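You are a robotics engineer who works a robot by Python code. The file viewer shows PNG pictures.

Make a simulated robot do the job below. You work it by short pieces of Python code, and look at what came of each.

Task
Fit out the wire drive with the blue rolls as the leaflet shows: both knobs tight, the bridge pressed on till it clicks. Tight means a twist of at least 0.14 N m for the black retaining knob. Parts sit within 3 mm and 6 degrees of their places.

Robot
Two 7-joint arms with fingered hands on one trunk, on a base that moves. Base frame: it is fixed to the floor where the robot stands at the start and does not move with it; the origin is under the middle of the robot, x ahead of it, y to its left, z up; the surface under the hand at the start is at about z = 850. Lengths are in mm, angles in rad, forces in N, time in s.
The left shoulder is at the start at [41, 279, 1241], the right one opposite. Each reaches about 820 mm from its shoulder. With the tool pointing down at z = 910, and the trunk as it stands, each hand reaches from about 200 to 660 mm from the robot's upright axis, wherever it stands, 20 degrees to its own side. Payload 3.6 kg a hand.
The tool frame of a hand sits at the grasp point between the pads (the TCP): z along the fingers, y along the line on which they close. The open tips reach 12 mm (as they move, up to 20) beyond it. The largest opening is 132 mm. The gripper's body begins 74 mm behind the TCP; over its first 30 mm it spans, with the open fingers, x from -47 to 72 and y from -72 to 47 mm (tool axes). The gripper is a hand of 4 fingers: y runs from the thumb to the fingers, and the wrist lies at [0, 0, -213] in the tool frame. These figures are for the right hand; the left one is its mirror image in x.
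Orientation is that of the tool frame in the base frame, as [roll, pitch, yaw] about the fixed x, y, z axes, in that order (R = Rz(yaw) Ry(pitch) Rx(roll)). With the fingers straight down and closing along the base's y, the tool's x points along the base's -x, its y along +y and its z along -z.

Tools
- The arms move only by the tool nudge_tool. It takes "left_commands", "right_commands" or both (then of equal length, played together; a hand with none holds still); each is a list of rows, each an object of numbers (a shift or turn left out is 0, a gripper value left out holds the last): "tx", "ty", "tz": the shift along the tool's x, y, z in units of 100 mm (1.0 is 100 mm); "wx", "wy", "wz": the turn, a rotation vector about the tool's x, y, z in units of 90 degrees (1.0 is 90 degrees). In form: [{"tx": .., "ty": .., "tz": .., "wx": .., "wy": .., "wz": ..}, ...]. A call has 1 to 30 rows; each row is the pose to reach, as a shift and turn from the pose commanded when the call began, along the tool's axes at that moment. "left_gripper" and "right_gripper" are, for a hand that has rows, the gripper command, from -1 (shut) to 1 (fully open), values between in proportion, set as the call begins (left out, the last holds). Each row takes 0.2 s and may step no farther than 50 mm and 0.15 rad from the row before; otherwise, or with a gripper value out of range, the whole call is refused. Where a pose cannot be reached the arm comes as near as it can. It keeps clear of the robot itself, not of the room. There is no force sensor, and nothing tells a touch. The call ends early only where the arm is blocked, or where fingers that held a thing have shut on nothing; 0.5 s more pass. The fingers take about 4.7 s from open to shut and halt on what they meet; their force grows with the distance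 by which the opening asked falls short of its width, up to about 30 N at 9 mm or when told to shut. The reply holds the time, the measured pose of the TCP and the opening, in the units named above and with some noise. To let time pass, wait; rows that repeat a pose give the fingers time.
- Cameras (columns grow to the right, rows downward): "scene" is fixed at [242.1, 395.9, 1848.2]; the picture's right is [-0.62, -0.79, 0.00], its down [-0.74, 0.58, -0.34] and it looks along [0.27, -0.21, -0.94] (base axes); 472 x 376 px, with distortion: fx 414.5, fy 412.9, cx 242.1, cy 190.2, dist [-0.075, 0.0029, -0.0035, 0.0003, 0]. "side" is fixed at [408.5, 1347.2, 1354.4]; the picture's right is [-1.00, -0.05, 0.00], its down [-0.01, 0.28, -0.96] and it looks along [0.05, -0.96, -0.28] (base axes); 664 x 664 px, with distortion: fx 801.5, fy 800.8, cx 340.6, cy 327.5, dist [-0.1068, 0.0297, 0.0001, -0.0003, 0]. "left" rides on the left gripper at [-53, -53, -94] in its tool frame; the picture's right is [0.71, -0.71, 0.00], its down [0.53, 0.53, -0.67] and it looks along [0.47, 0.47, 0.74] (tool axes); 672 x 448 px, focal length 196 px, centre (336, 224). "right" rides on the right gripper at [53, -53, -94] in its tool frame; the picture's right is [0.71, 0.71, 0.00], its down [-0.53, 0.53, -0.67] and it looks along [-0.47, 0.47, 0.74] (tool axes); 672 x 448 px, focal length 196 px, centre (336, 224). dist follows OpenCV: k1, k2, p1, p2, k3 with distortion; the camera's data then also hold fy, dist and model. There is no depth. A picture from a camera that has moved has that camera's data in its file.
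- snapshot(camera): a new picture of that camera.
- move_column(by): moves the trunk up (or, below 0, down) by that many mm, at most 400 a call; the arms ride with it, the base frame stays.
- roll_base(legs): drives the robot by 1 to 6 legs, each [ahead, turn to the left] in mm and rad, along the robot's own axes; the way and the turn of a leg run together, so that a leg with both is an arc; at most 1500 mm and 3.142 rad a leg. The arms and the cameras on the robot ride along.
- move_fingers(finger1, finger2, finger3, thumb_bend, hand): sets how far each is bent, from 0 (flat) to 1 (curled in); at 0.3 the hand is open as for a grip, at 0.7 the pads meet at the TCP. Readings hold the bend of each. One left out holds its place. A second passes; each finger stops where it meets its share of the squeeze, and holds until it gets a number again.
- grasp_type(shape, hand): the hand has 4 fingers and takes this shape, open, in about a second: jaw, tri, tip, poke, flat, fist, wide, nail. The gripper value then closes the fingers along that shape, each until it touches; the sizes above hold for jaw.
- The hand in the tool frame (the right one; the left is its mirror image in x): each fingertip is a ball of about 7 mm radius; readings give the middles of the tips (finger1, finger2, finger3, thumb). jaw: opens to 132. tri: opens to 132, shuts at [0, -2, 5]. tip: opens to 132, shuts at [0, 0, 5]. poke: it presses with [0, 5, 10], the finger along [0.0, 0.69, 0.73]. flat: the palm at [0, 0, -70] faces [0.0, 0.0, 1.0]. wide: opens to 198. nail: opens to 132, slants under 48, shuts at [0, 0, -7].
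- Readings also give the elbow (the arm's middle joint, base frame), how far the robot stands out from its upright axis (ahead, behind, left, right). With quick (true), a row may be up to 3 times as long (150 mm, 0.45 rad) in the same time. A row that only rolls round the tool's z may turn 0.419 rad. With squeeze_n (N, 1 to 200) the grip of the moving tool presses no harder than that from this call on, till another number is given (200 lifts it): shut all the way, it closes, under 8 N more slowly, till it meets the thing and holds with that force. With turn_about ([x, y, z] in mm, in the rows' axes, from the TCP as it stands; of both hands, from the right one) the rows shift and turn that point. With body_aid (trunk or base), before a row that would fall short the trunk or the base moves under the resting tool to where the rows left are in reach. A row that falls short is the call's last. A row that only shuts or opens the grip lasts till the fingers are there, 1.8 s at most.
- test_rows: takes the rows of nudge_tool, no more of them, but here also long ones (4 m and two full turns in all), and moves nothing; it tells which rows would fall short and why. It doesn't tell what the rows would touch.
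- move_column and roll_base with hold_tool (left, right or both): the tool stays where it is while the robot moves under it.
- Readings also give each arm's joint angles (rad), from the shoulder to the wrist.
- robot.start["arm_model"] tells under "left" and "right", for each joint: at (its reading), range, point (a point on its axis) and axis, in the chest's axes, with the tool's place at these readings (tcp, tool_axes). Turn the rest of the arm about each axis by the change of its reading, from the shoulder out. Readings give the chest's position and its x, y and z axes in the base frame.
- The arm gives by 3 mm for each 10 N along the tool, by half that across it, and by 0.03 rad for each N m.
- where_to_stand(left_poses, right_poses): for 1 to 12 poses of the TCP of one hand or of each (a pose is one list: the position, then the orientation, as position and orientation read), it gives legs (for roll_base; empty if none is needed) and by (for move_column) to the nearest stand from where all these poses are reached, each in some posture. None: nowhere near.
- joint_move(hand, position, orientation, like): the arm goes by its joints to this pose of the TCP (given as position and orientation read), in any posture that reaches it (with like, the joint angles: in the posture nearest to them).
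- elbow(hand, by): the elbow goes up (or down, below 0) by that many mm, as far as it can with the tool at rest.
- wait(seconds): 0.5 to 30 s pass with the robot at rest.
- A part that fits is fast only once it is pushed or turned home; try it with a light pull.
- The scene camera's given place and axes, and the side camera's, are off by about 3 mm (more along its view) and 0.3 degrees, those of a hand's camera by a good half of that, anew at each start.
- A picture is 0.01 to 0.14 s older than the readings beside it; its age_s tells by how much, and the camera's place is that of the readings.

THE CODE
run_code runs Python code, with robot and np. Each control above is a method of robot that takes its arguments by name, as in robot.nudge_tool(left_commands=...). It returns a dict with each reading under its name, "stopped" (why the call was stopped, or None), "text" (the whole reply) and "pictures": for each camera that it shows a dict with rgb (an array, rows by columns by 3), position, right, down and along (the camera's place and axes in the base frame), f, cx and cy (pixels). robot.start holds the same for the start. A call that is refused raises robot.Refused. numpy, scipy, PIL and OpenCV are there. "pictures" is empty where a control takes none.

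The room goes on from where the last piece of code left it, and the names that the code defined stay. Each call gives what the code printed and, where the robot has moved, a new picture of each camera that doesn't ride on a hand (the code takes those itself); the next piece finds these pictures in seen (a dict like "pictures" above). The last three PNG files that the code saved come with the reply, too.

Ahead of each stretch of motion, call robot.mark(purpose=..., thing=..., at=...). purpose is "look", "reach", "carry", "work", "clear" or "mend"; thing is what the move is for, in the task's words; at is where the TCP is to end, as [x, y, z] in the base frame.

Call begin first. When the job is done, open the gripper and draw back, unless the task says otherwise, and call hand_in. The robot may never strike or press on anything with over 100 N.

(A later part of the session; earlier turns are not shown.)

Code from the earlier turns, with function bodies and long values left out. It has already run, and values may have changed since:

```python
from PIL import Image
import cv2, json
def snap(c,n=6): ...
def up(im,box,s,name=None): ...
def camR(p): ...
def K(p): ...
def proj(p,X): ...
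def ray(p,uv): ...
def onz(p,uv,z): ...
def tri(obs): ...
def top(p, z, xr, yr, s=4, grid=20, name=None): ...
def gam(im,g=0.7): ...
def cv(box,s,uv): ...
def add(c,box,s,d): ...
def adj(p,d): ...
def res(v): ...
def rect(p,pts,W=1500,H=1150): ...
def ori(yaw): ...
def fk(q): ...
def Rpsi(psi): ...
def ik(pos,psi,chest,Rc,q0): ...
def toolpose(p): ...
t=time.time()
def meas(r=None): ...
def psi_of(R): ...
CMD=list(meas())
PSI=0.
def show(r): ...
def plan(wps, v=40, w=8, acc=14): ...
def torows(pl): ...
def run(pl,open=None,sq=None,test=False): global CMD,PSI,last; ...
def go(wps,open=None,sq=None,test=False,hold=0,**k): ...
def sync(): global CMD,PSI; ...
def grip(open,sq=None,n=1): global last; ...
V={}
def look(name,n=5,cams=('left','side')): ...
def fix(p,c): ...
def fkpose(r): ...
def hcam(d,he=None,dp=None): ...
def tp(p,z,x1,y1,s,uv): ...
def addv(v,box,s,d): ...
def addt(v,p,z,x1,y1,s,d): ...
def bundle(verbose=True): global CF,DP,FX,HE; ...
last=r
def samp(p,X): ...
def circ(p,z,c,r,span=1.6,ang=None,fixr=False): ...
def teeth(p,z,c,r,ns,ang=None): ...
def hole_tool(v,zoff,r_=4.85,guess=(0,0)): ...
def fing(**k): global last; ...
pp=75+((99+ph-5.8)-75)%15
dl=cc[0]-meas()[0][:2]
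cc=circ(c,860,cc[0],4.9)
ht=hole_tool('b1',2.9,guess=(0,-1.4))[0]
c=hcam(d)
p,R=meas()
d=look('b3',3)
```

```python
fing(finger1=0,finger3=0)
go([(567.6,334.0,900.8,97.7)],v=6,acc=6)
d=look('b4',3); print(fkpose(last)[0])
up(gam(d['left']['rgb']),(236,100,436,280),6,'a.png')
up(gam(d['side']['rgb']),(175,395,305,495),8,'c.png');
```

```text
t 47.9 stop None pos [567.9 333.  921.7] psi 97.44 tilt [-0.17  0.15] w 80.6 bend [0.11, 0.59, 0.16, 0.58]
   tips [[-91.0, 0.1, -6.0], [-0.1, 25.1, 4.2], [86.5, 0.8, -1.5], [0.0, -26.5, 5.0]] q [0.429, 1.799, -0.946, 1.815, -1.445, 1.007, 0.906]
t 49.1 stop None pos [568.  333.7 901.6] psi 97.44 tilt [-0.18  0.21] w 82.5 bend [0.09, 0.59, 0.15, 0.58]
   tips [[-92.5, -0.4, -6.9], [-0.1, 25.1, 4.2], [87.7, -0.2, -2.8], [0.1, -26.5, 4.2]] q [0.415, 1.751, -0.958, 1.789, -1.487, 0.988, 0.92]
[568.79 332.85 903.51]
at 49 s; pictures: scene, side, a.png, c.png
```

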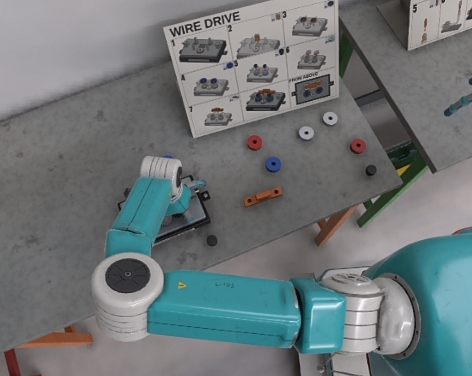

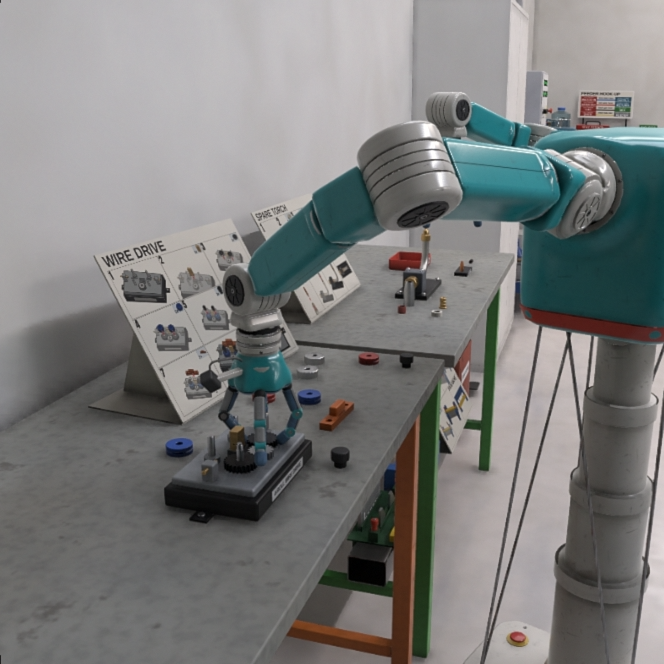

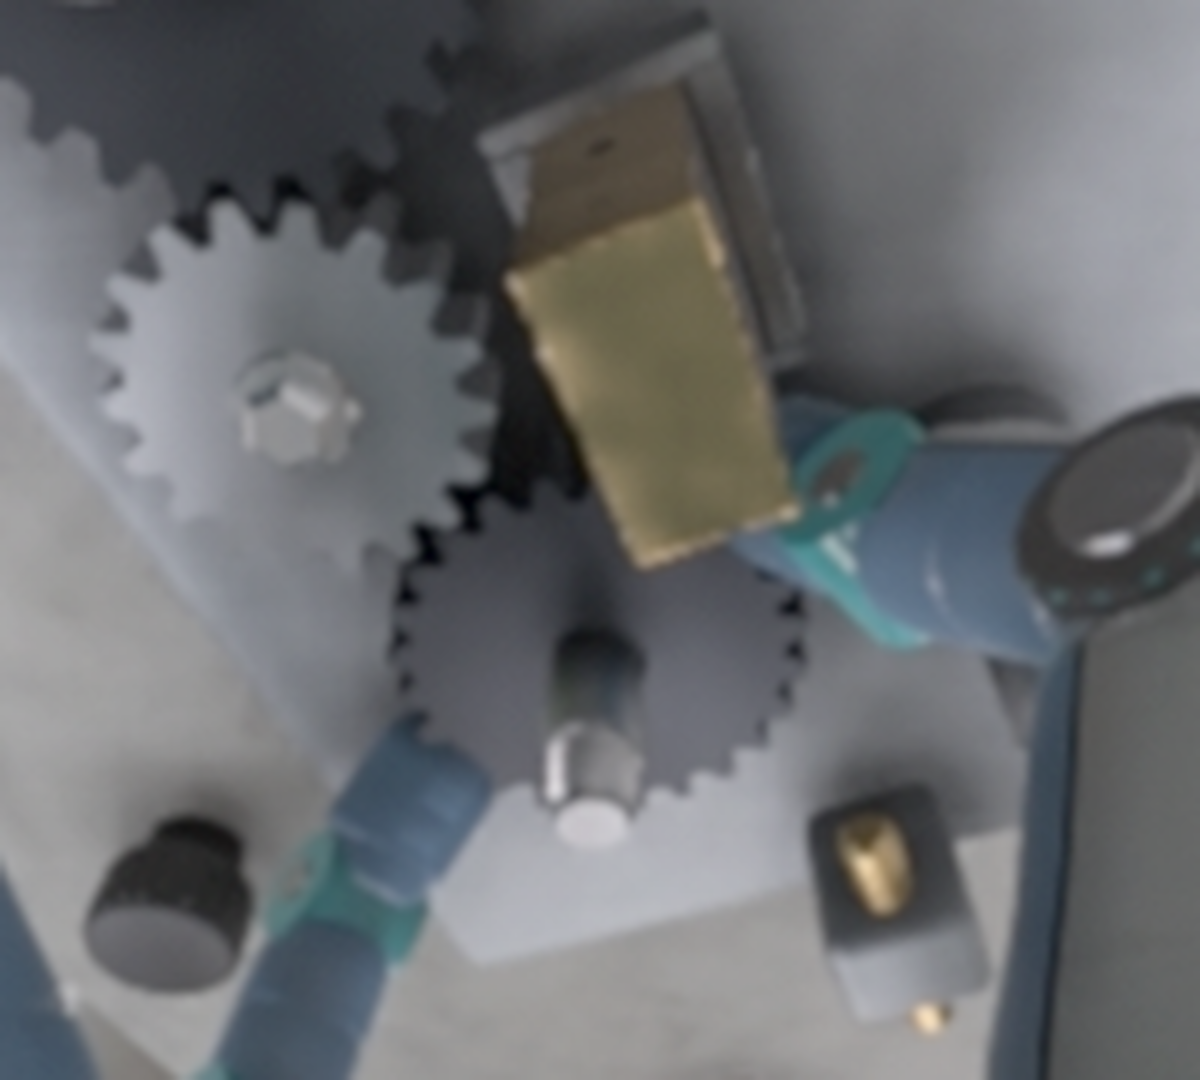

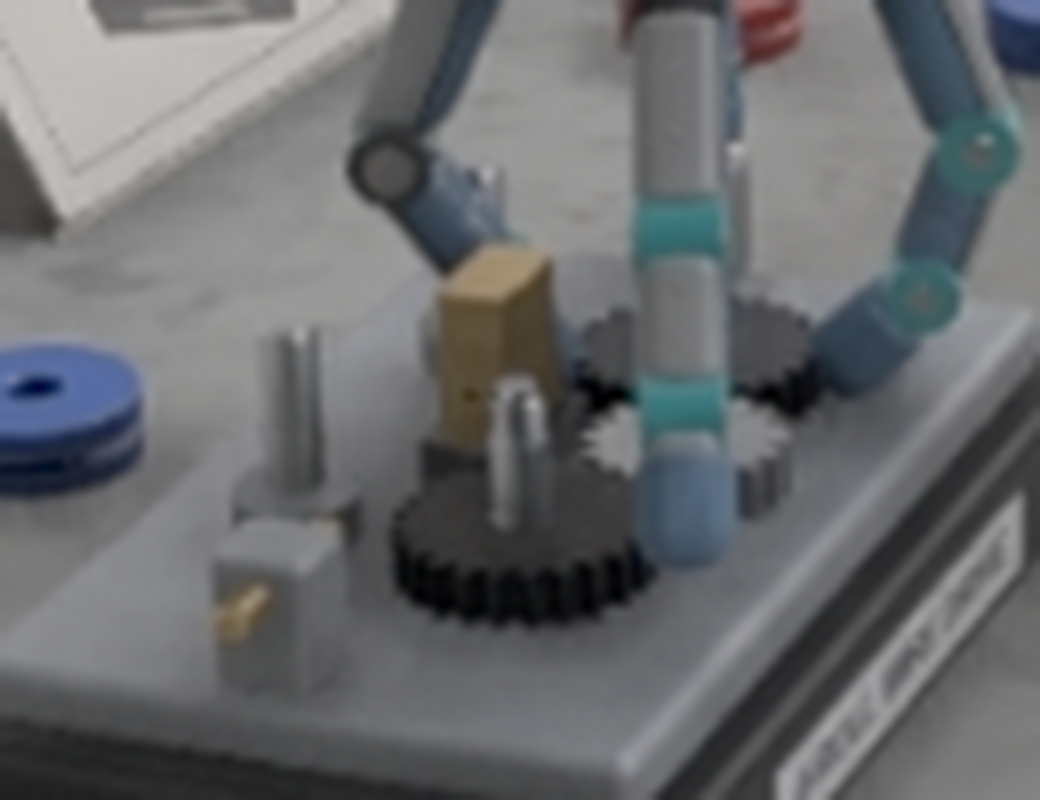

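```python
robot.mark(purpose='clear',thing='black gear',at=[568,334,950])
grip(50)
robot.mark(purpose='reach',thing='blue roll',at=[700,281,865])
go([(567.6,334.0,972,97.7),(699.8,281.5,965,58),(699.8,281.5,898,58)],v=30)
def over(name,guess,z,r_=4.9):
    d=look(name); c=hcam(d); cc=circ(c,z,guess,r_,span=2.4); print('part',cc,'delta',cc[0]-meas()[0][:2],'fk',fkpose(last)[0],'cam',toolpose(d['left'])[0])
    up(gam(d['left']['rgb']),(0,0,672,448),2,'a.png')
    o=gam(top(c,z,(guess[0]-30,guess[0]+30),(guess[1]-30,guess[1]+30),10,5))
    cv2.circle(o,(int((guess[1]+30-cc[0][1])*10),int((guess[0]+30-cc[0][0])*10)),int(cc[1]*10),(255,0,0),1)
    Image.fromarray(o).save('b.png')
    return cc[0]-meas()[0][:2]
dl=over('c0',FX['blue2'],864)
up(gam(V['c0']['side']['rgb']),(145,385,305,495),8,'c.png');
```

```text
t 50.4 stop None pos [568.  332.4 902. ] psi 97.44 tilt [-0.17  0.15] w 48.2 bend [0.08, 0.57, 0.15, 0.56]
   tips [[-94.0, 0.4, -6.7], [-0.7, 28.1, 4.2], [86.1, -0.6, -3.6], [-0.3, -29.3, 3.4]] q [0.415, 1.752, -0.958, 1.791, -1.487, 0.984, 0.922]
t 53.4 stop None pos [701.7 282.1 896.4] psi 57.90 tilt [-0.09 -0.21] w 50.9 bend [0.09, 0.55, 0.08, 0.55]
   tips [[-92.5, -0.6, -6.1], [0.5, 32.0, 5.0], [93.0, -0.4, -5.9], [0.6, -30.3, 5.4]] q [0.73, 1.295, -0.897, 1.105, -1.606, 1.321, -0.031]
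part (array([700.55, 280.06]), np.float64(5.17), 0.01) delta [-1.15 -2.04] fk [702.13 280.75 897.99] cam [701.92 282.77 895.6 ]
at 53 s; pictures: scene, side, a.png, b.png, c.png
```

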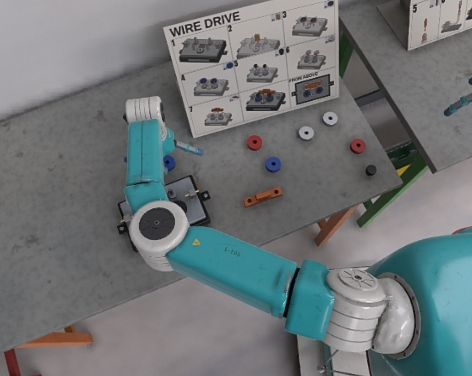

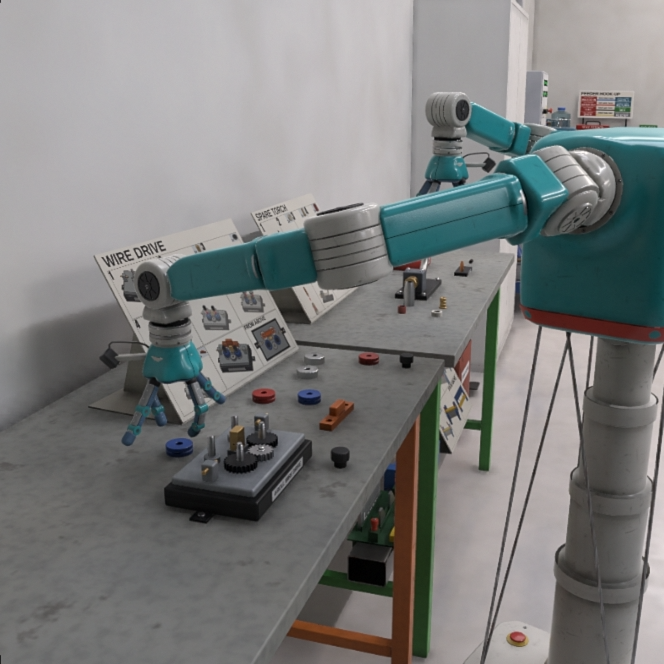

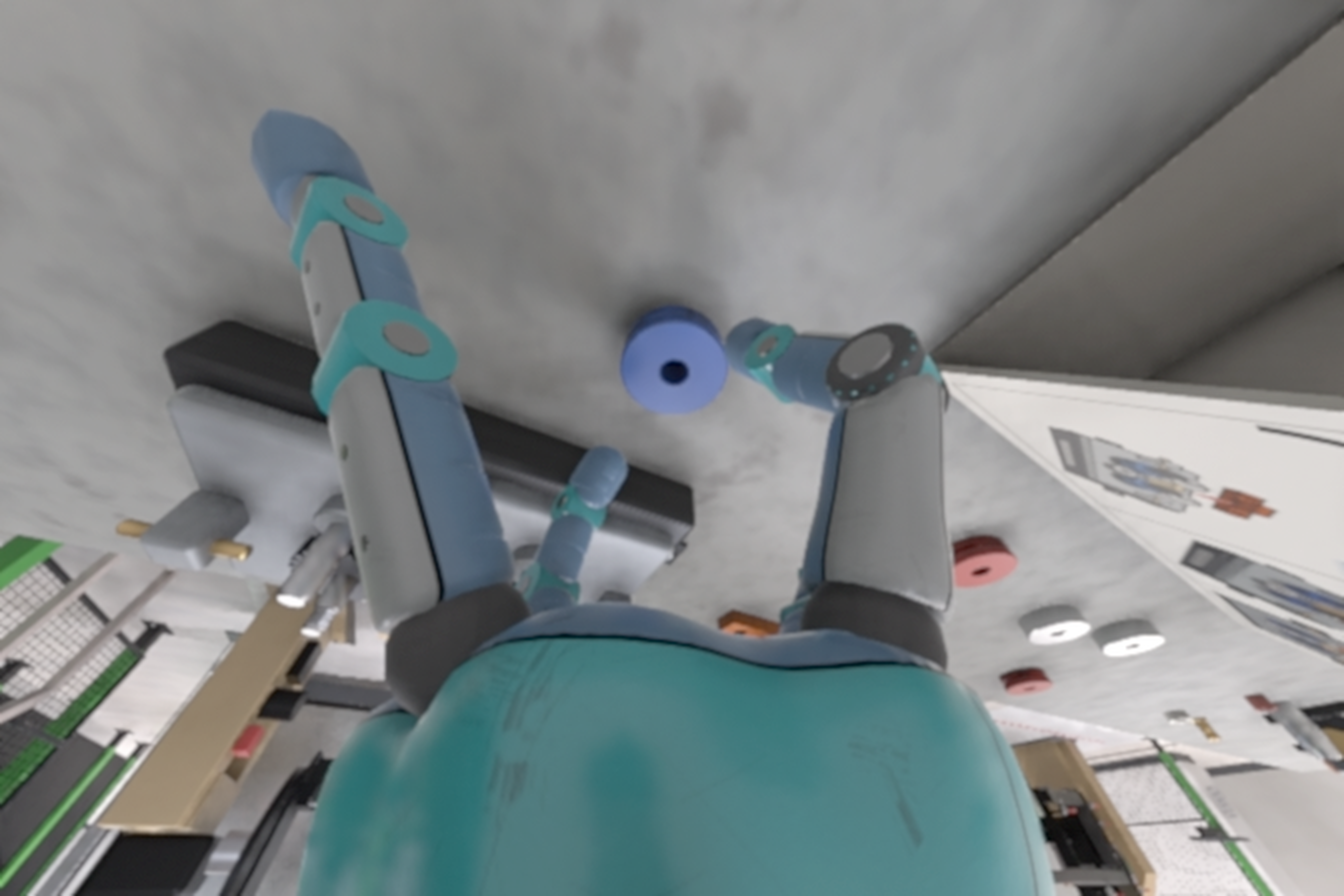

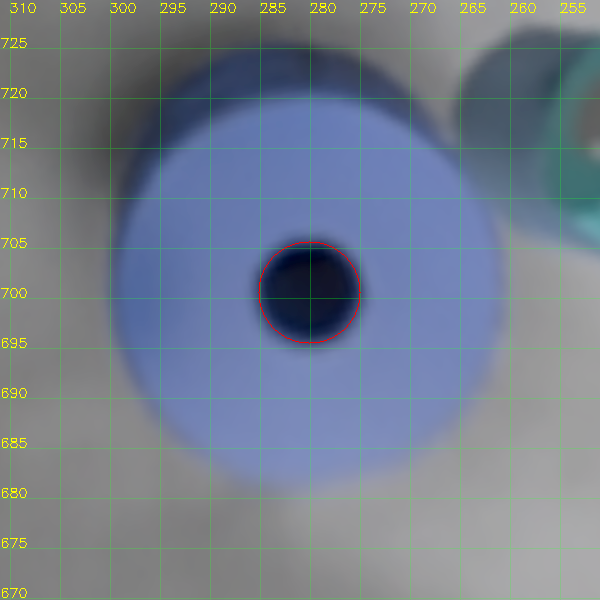

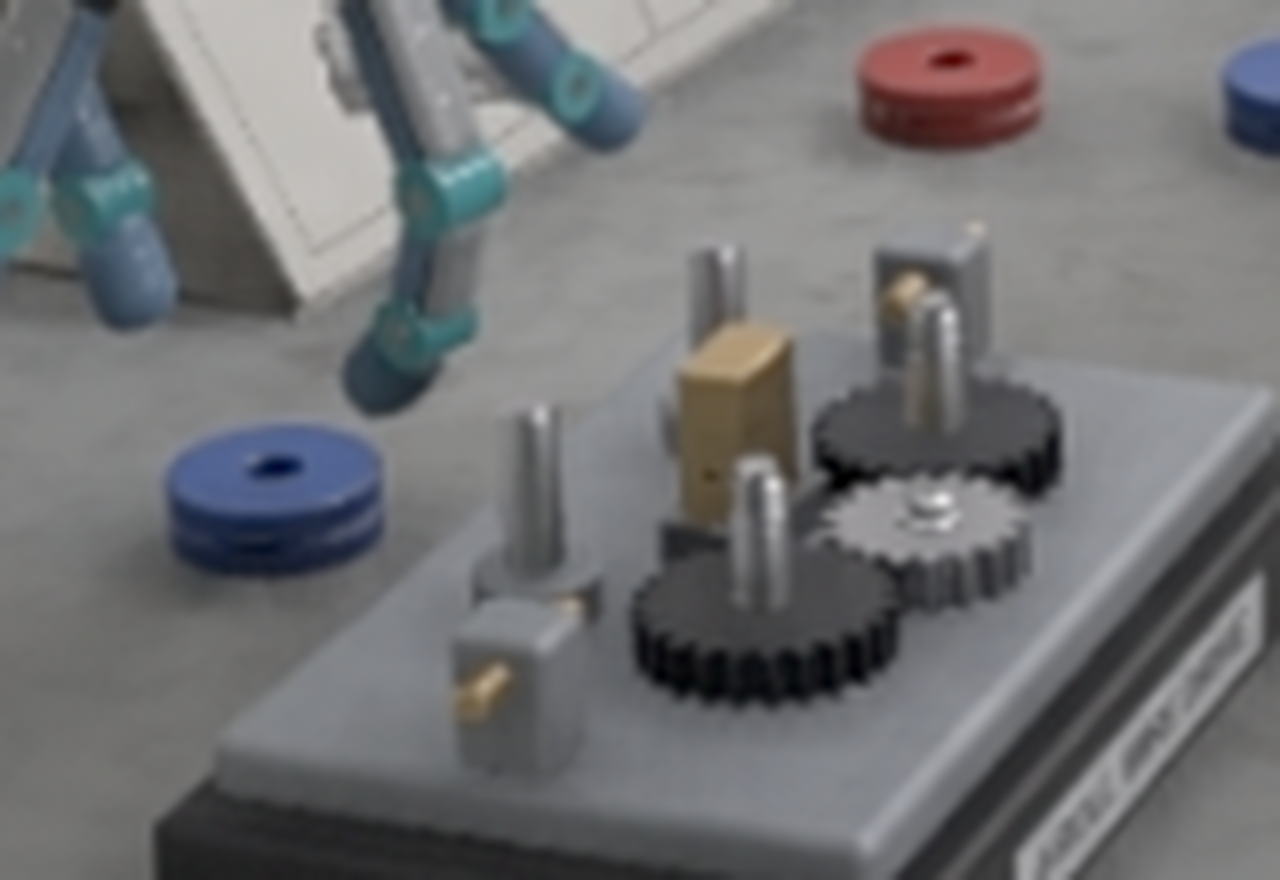

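```python
def pick(name,dl,zcmd,ztop,r_=5.15,op=30,sq=10):
    global ht
    go([(*(CMD[0][:2]+dl),zcmd,PSI)])
    grip(op,sq=sq)
    d=look(name,4); zo=meas()[0][2]-ztop
    q=hole_tool(name,zo,r_); ht=q[0]; print('in hand',q,'fk',fkpose(last)[0])
    assert 34<last['left_width']<44 and np.hypot(*ht[:2])<3
def lm(name):
    d=look(name); c=hcam(d); p,R=meas()
    print('hole',p+R@(ht+[0,0,14]),'now',hole_tool(name,ht[2],5.15,guess=(R@ht)[:2]),'fk',fkpose(last)[0],'cam',toolpose(d['left'])[0])
    print('shR',circ(c,898,(608.2,322.5),11,span=2),'shL',circ(c,898,(626.3,392.3),11,span=2))
    up(gam(d['left']['rgb']),(136,0,536,300),3,'a.png')
    Image.fromarray(gam(np.hstack([top(c,z,(535,650),(300,430),6.5,10) for z in(898,924)]))).save('b.png')
    u=proj(CF['side'],p-[0,0,15]).astype(int)
    up(gam(d['side']['rgb']),(u[0]-45,u[1]-45,u[0]+45,u[1]+45),10,'c.png'); print('side crop origin',u-45)
    return c
pick('c1',dl,866.3,864)
robot.mark(purpose='carry',thing='blue roll',at=[586,403,913])
o=(Rpsi(50)@ht)[:2]; t=np.array([585.6,403.5])-o
go([(*CMD[0][:2],968,58),(*t,966,50),(*t,946,50)],v=30)
c=lm('c2')
```

```text
t 54.5 stop None pos [699.5 277.1 864.6] psi 57.90 tilt [-0.09 -0.21] w 50.9 bend [0.09, 0.55, 0.08, 0.55]
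   tips [[-92.5, -0.6, -6.1], [0.5, 32.0, 5.0], [93.0, -0.4, -5.9], [0.6, -30.3, 5.4]] q [0.707, 1.241, -0.913, 1.063, -1.627, 1.269, -0.038]
t 56.0 stop None pos [699.6 277.3 864.5] psi 57.90 tilt [-0.09 -0.21] w 35.9 bend [0.17, 0.6, 0.14, 0.6]
   tips [[-83.5, 0.0, 0.0], [-0.7, 24.0, 6.2], [87.6, 0.4, -3.3], [0.4, -23.2, 5.2]] q [0.707, 1.241, -0.913, 1.063, -1.627, 1.269, -0.038]
in hand (array([-3.47,  0.75,  0.49]), (np.float64(5.3), 0.05)) fk [699.71 276.36 866.57]
Traceback (most recent call last):
  File "code33", line 18, in <module>
    pick('c1',dl,866.3,864)
    ~~~~^^^^^^^^^^^^^^^^^^^
  File "code33", line 8, in pick
    assert 34<last['left_width']<44 and np.hypot(*ht[:2])<3
           ^^^^^^^^^^^^^^^^^^^^^^^^^^^^^^^^^^^^^^^^^^^^^^^^
AssertionError
at 56 s; pictures: scene, side
```

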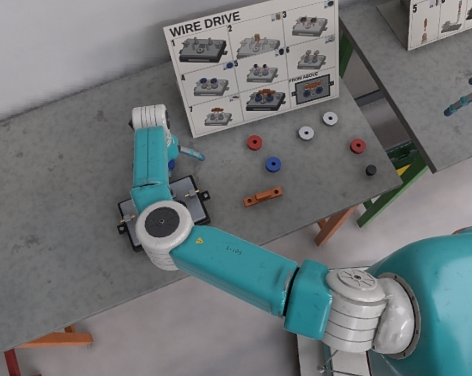

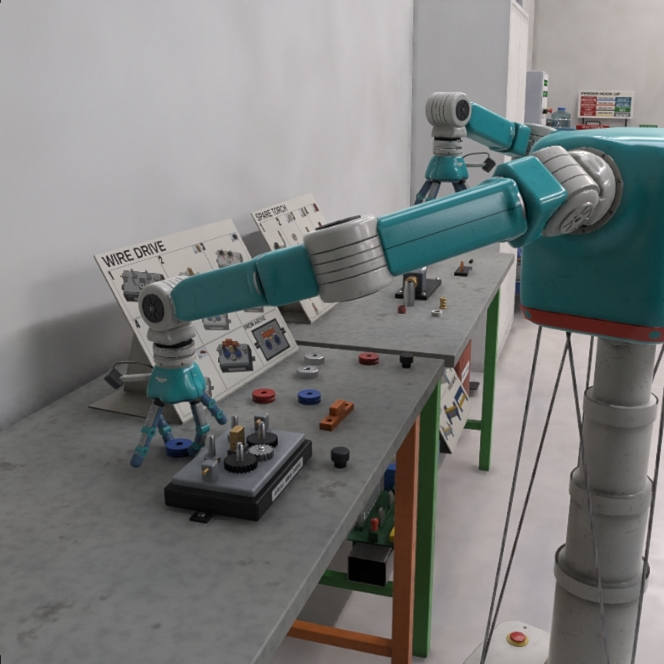

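```python
robot.mark(purpose='carry',thing='blue roll',at=[584,401,913])
o=(Rpsi(50)@ht)[:2]; t=np.array([585.6,403.7])-o; print(t)
go([(*CMD[0][:2],968,58),(*t,966,50),(*t,946,50)],v=30)
c=lm('c2')
```

```text
[583.95 400.56]
t 58.7 stop None pos [586.5 399.8 944.9] psi 50.11 tilt [-0.25  0.29] w 35.1 bend [0.2, 0.6, 0.28, 0.6]
   tips [[-80.8, -0.6, 2.3], [-0.7, 24.0, 6.2], [75.3, 0.9, 3.5], [0.4, -23.2, 5.2]] q [0.307, 1.897, -0.894, 1.665, -1.244, 0.984, -0.206]
hole [588.08 403.02 930.42] now (array([-3.79,  0.31,  0.49]), (np.float64(5.13), 0.08)) fk [586.85 399.27 947.72] cam [587.71 401.07 944.08]
shR (array([607.75, 322.93]), np.float64(10.38), 0.4) shL (array([626.  , 391.55]), np.float64(10.96), 0.17)
side crop origin [194 391]
at 59 s; pictures: scene, side, a.png, b.png, c.png
```

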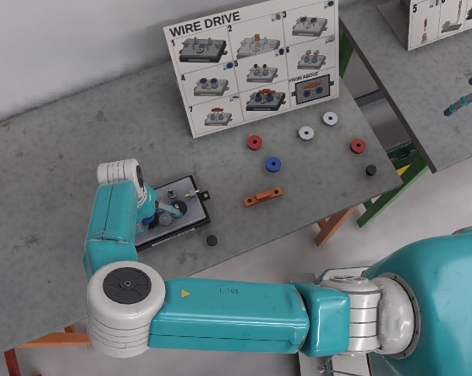

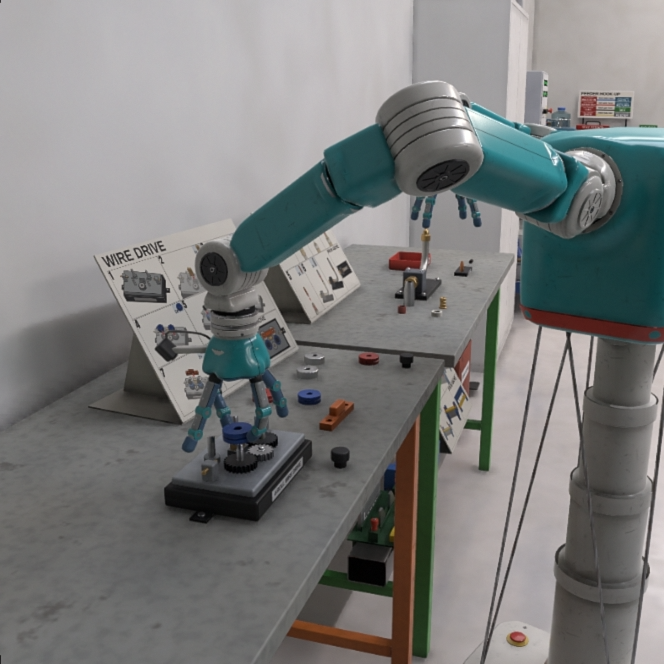

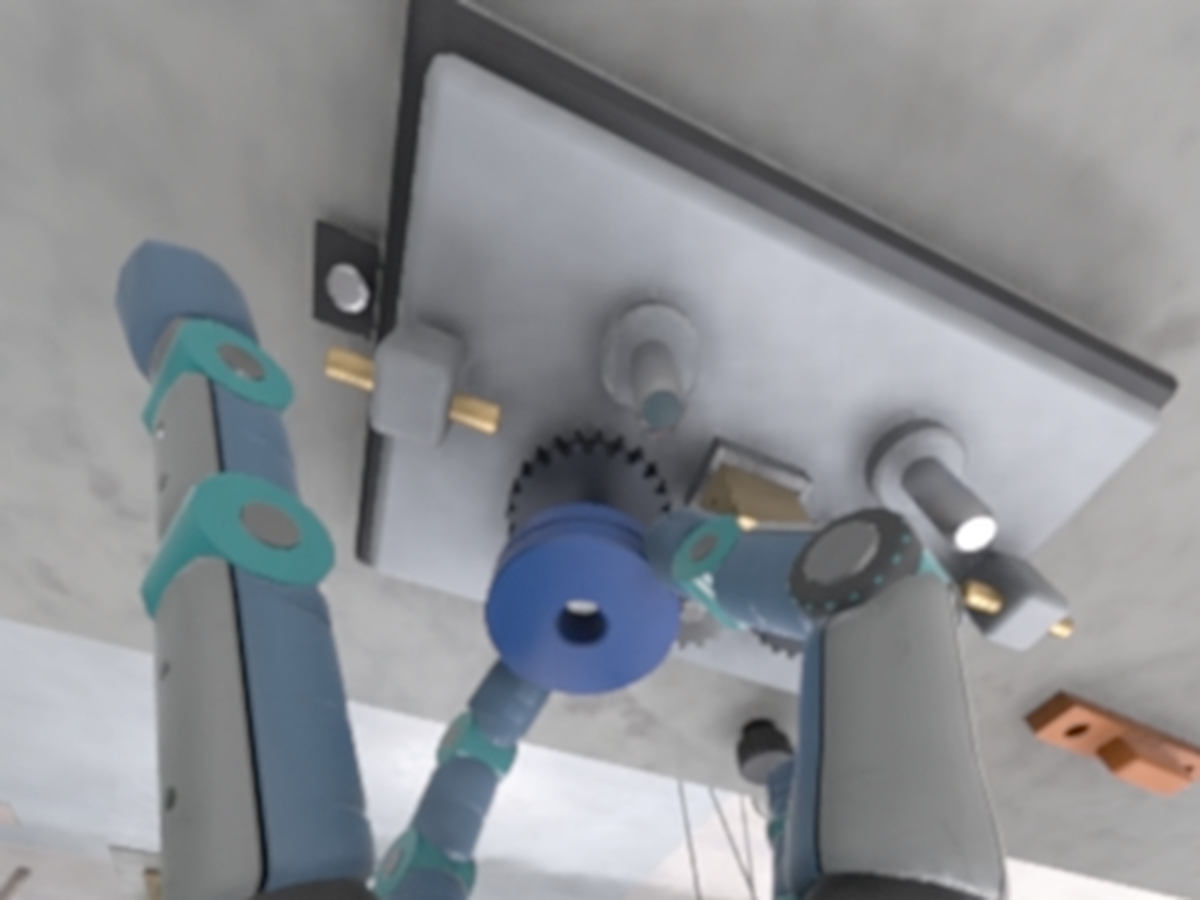

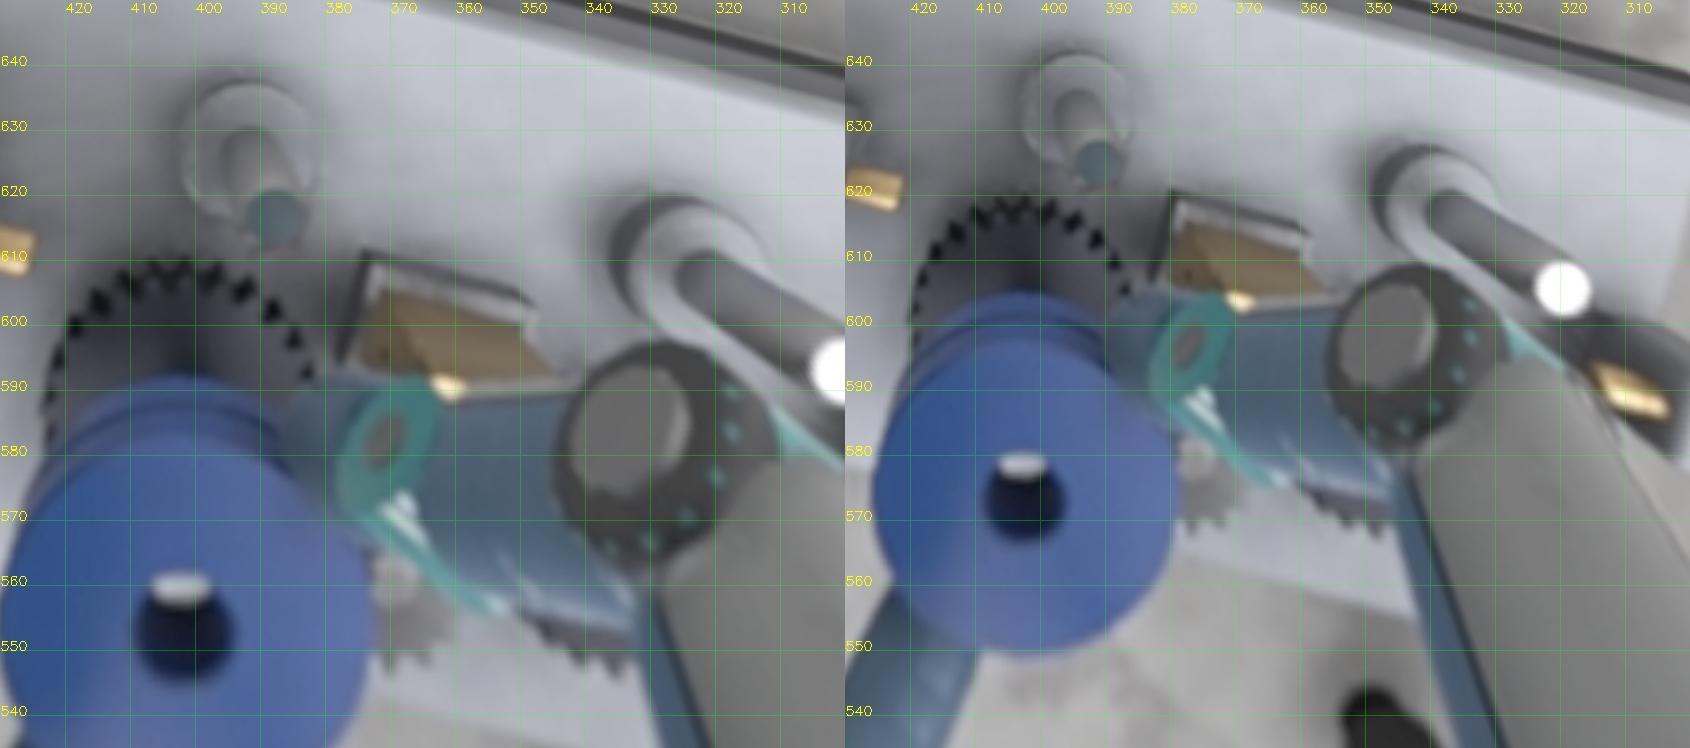

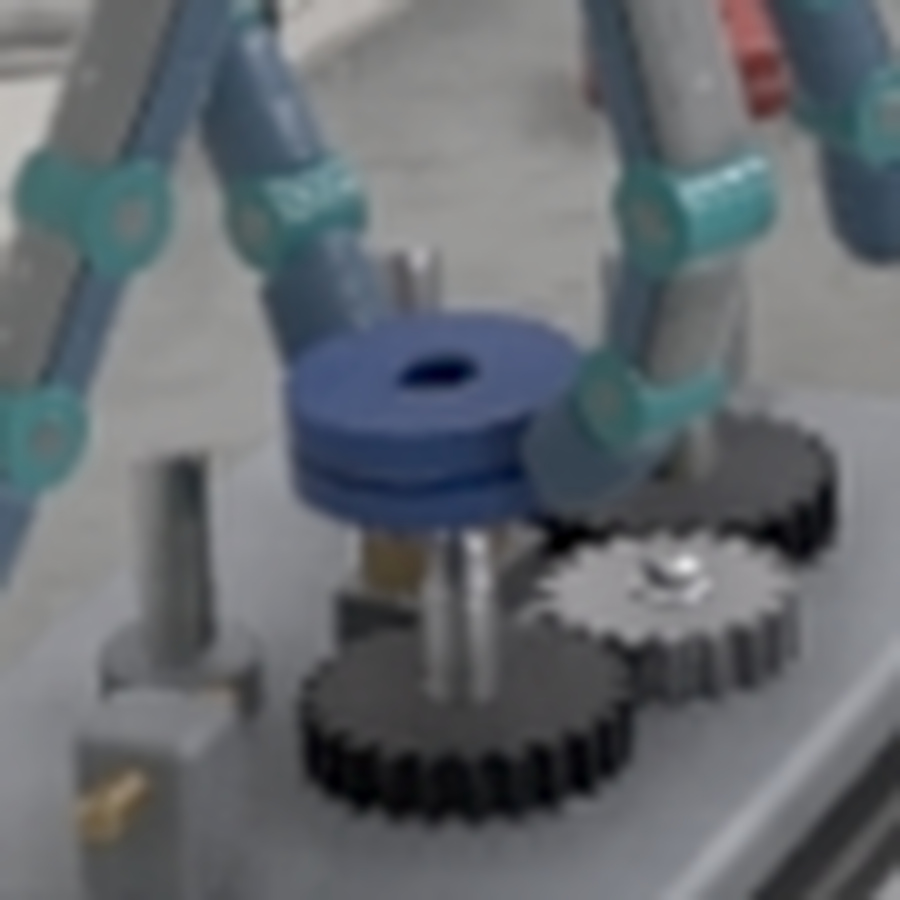

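```python
go([(*(CMD[0][:2]+[-2.1,-.5]),941.5,50)],v=6,acc=6)
c=lm('c3')
```

```text
t 59.3 stop None pos [582.8 399.  942. ] psi 50.17 tilt [-0.13  0.26] w 35.1 bend [0.2, 0.6, 0.28, 0.6]
   tips [[-80.8, -0.6, 2.3], [-0.7, 24.0, 6.2], [75.3, 0.9, 3.5], [0.4, -23.2, 5.2]] q [0.297, 1.899, -0.901, 1.681, -1.25, 0.963, -0.197]
hole [584.41 402.21 927.52] now (array([-3.89,  0.25,  0.49]), (np.float64(5.14), 0.08)) fk [582.54 398.99 942.62] cam [583.25 401.56 940.69]
shR (array([608.24, 321.89]), np.float64(10.37), 0.42) shL (array([626.32, 391.18]), np.float64(11.08), 0.1)
side crop origin [197 393]
at 59 s; pictures: scene, side, a.png, b.png, c.png
```

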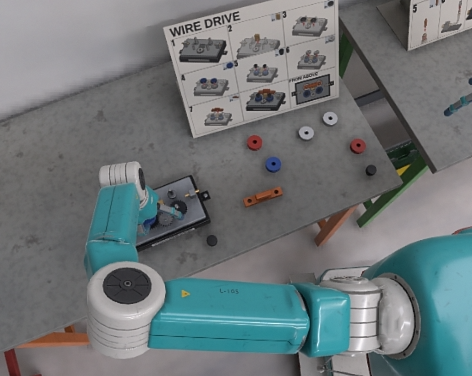

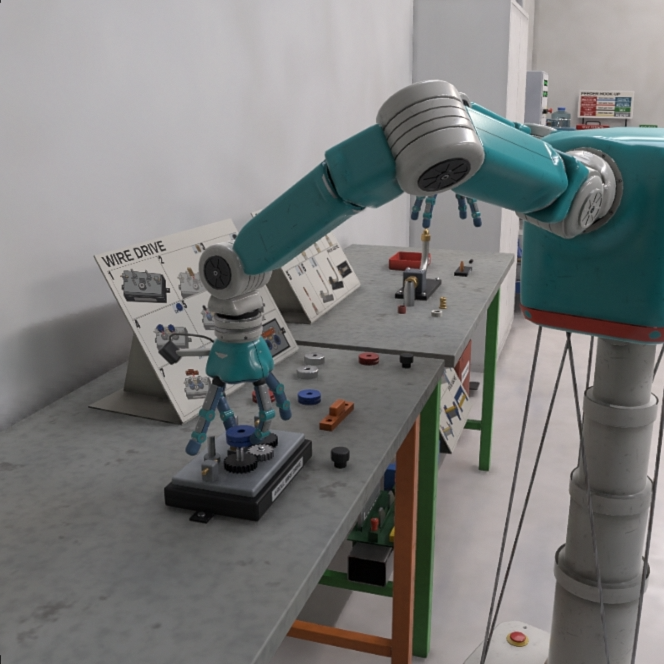

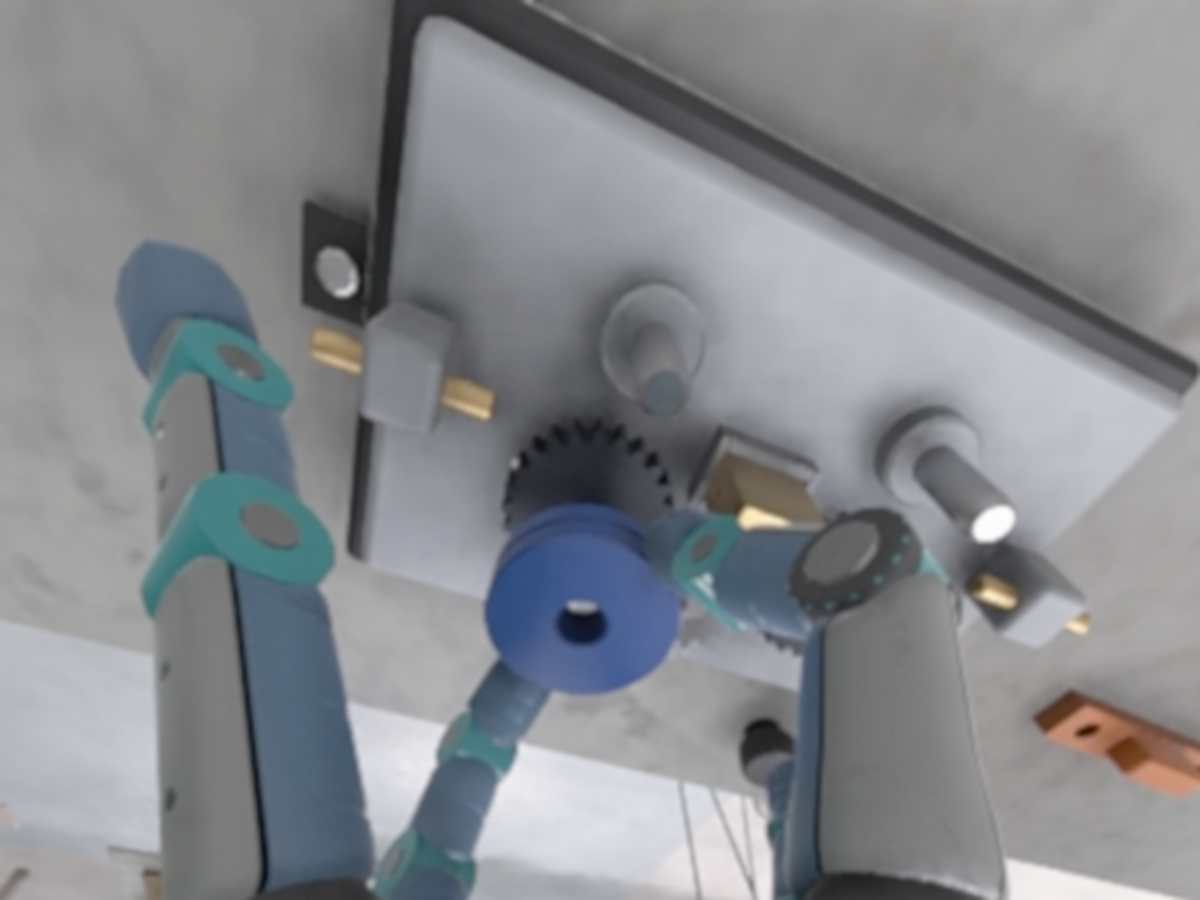

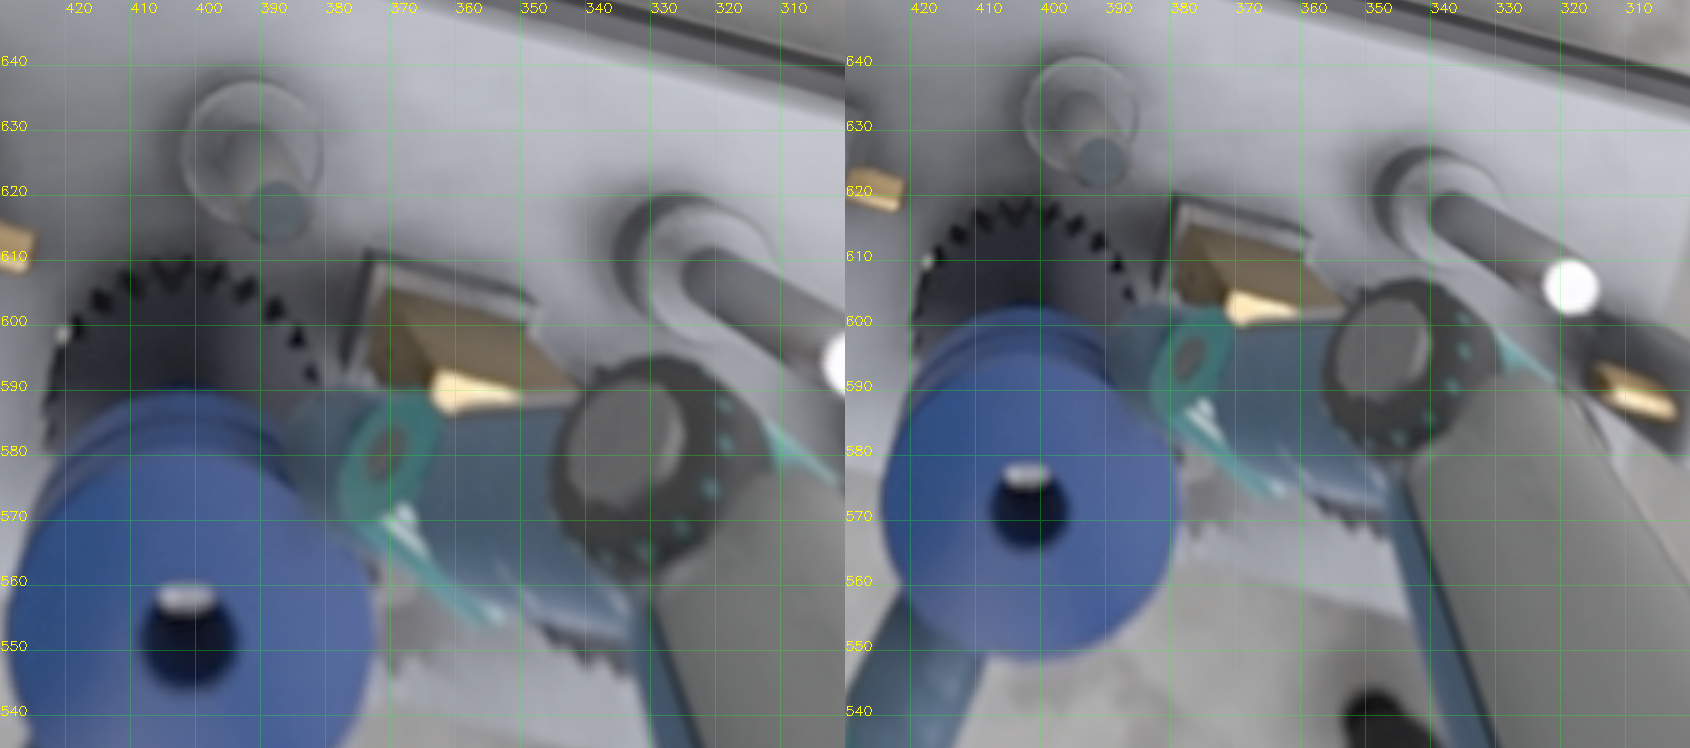

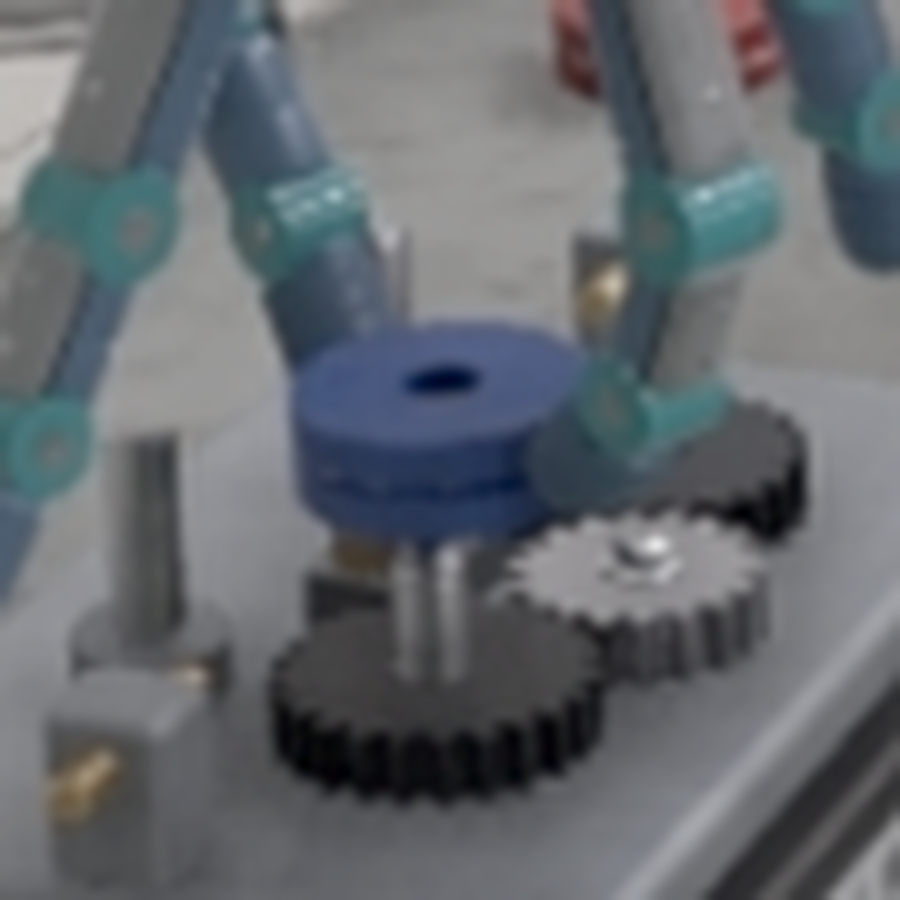

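```python
t=CMD[0][:2]+[1.9,-.1]; print(t)
go([(*t,938.5,50),(*t,926,50)],v=5,acc=4)
d=look('c4',3); print(fkpose(last)[0],hole_tool('c4',ht[2],19.9,guess=(meas()[1]@ht)[:2]),hole_tool('c3',ht[2],19.9,guess=(meas()[1]@ht)[:2]))
up(gam(d['left']['rgb']),(236,100,436,280),6,'a.png');
```

```text
[583.75 399.96]
t 60.6 stop None pos [585.2 400.1 925.3] psi 50.11 tilt [ 0.11 -0.01] w 35.1 bend [0.2, 0.6, 0.28, 0.6]
   tips [[-80.8, -0.6, 2.3], [-0.7, 24.0, 6.2], [75.3, 0.9, 3.5], [0.4, -23.2, 5.2]] q [0.288, 1.861, -0.908, 1.658, -1.276, 0.941, -0.194]
[585.17 399.62 926.87] (array([-4.06,  0.09,  0.49]), (np.float64(19.49), 0.23)) (array([-3.95,  0.29,  0.49]), (np.float64(19.5), 0.16))
at 61 s; pictures: scene, side, a.png
```

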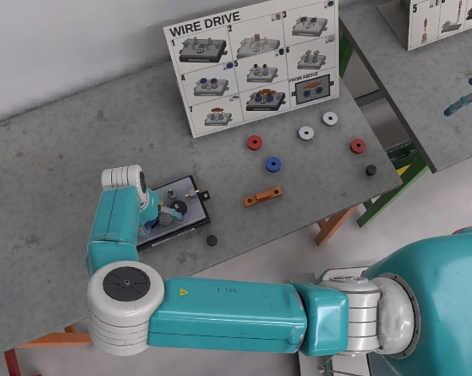

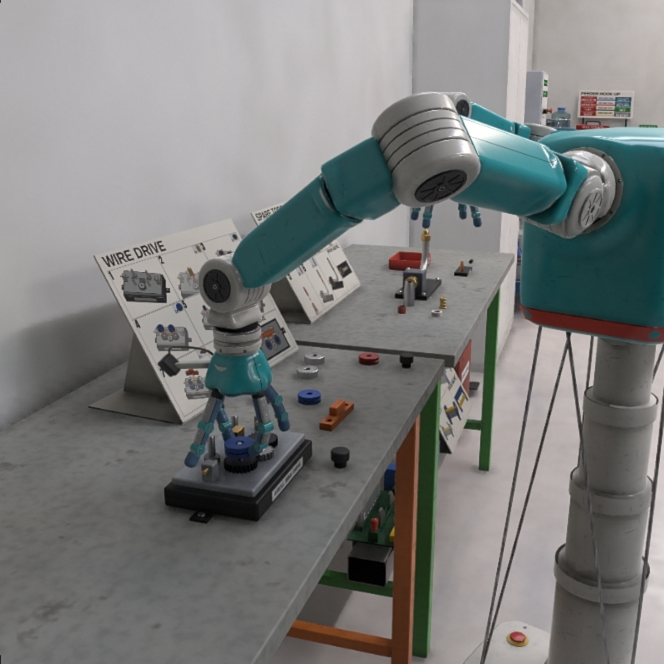

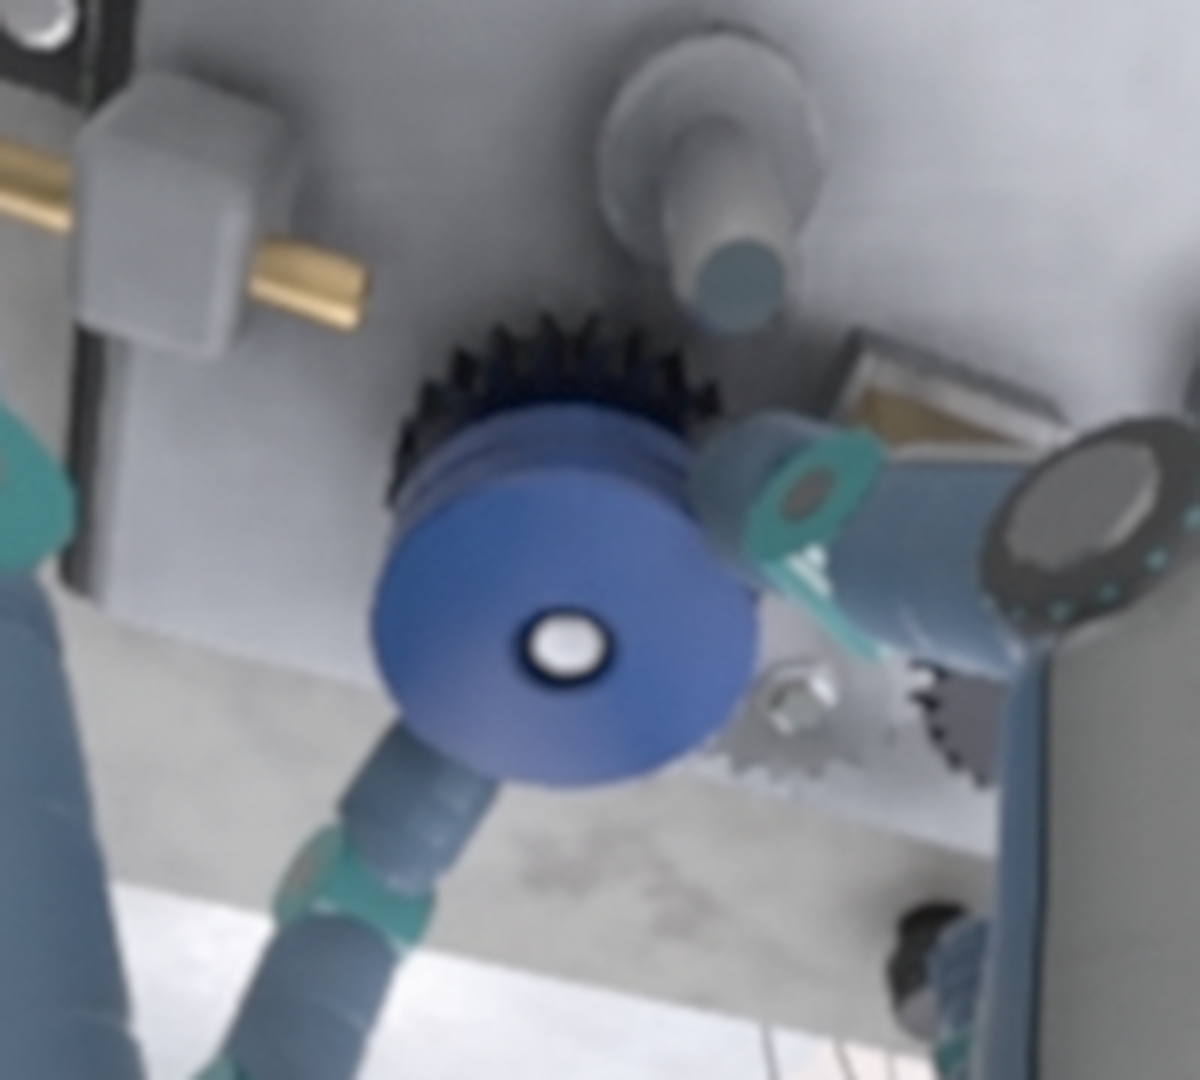

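```python
go([(t[0]-.3,t[1],912.3,50)],v=6,acc=6); z=fkpose(last)[0][2]; print(z); assert z<916.5
robot.mark(purpose='clear',thing='blue roll',at=[584,400,950])
grip(49)
robot.mark(purpose='reach',thing='blue roll',at=[526,66,865])
go([(*CMD[0][:2],978,50),(526.2,67.2,950,85),(526.2,67.2,895,85)],v=35)
dl=over('d0',FX['blue1'],864)
up(gam(V['d0']['side']['rgb']),(145,385,305,495),8,'c.png');
```

```text
t 61.4 stop None pos [584.4 398.7 914.4] psi 50.17 tilt [ 0.07 -0.06] w 35.1 bend [0.2, 0.6, 0.28, 0.6]
   tips [[-80.8, -0.6, 2.3], [-0.7, 24.0, 6.2], [75.3, 0.9, 3.5], [0.4, -23.2, 5.2]] q [0.283, 1.834, -0.911, 1.649, -1.3, 0.929, -0.18]
915.8458450236462
t 62.8 stop None pos [583.9 399.1 912.8] psi 50.11 tilt [ 0.15 -0.05] w 49.1 bend [0.06, 0.55, 0.09, 0.55]
   tips [[-96.3, -0.7, -8.4], [-0.2, 30.6, 4.4], [94.3, -0.7, -6.4], [-0.2, -31.1, 4.7]] q [0.283, 1.833, -0.913, 1.651, -1.304, 0.927, -0.178]
t 66.4 stop None pos [527.   66.3 894.7] psi 84.83 tilt [-0.2   0.08] w 49.0 bend [0.06, 0.55, 0.06, 0.55]
   tips [[-96.3, -0.7, -8.4], [-0.2, 30.6, 4.4], [95.9, -0.2, -8.9], [-0.2, -31.1, 4.7]] q [0.789, 1.091, -0.946, 1.82, -1.874, 1.475, 1.342]
part (array([527.23,  64.99]), np.float64(5.14), 0.0) delta [ 0.23 -1.31] fk [527.04  66.25 896.07] cam [526.9   67.71 893.13]
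at 66 s; pictures: scene, side, a.png, b.png, c.png
```

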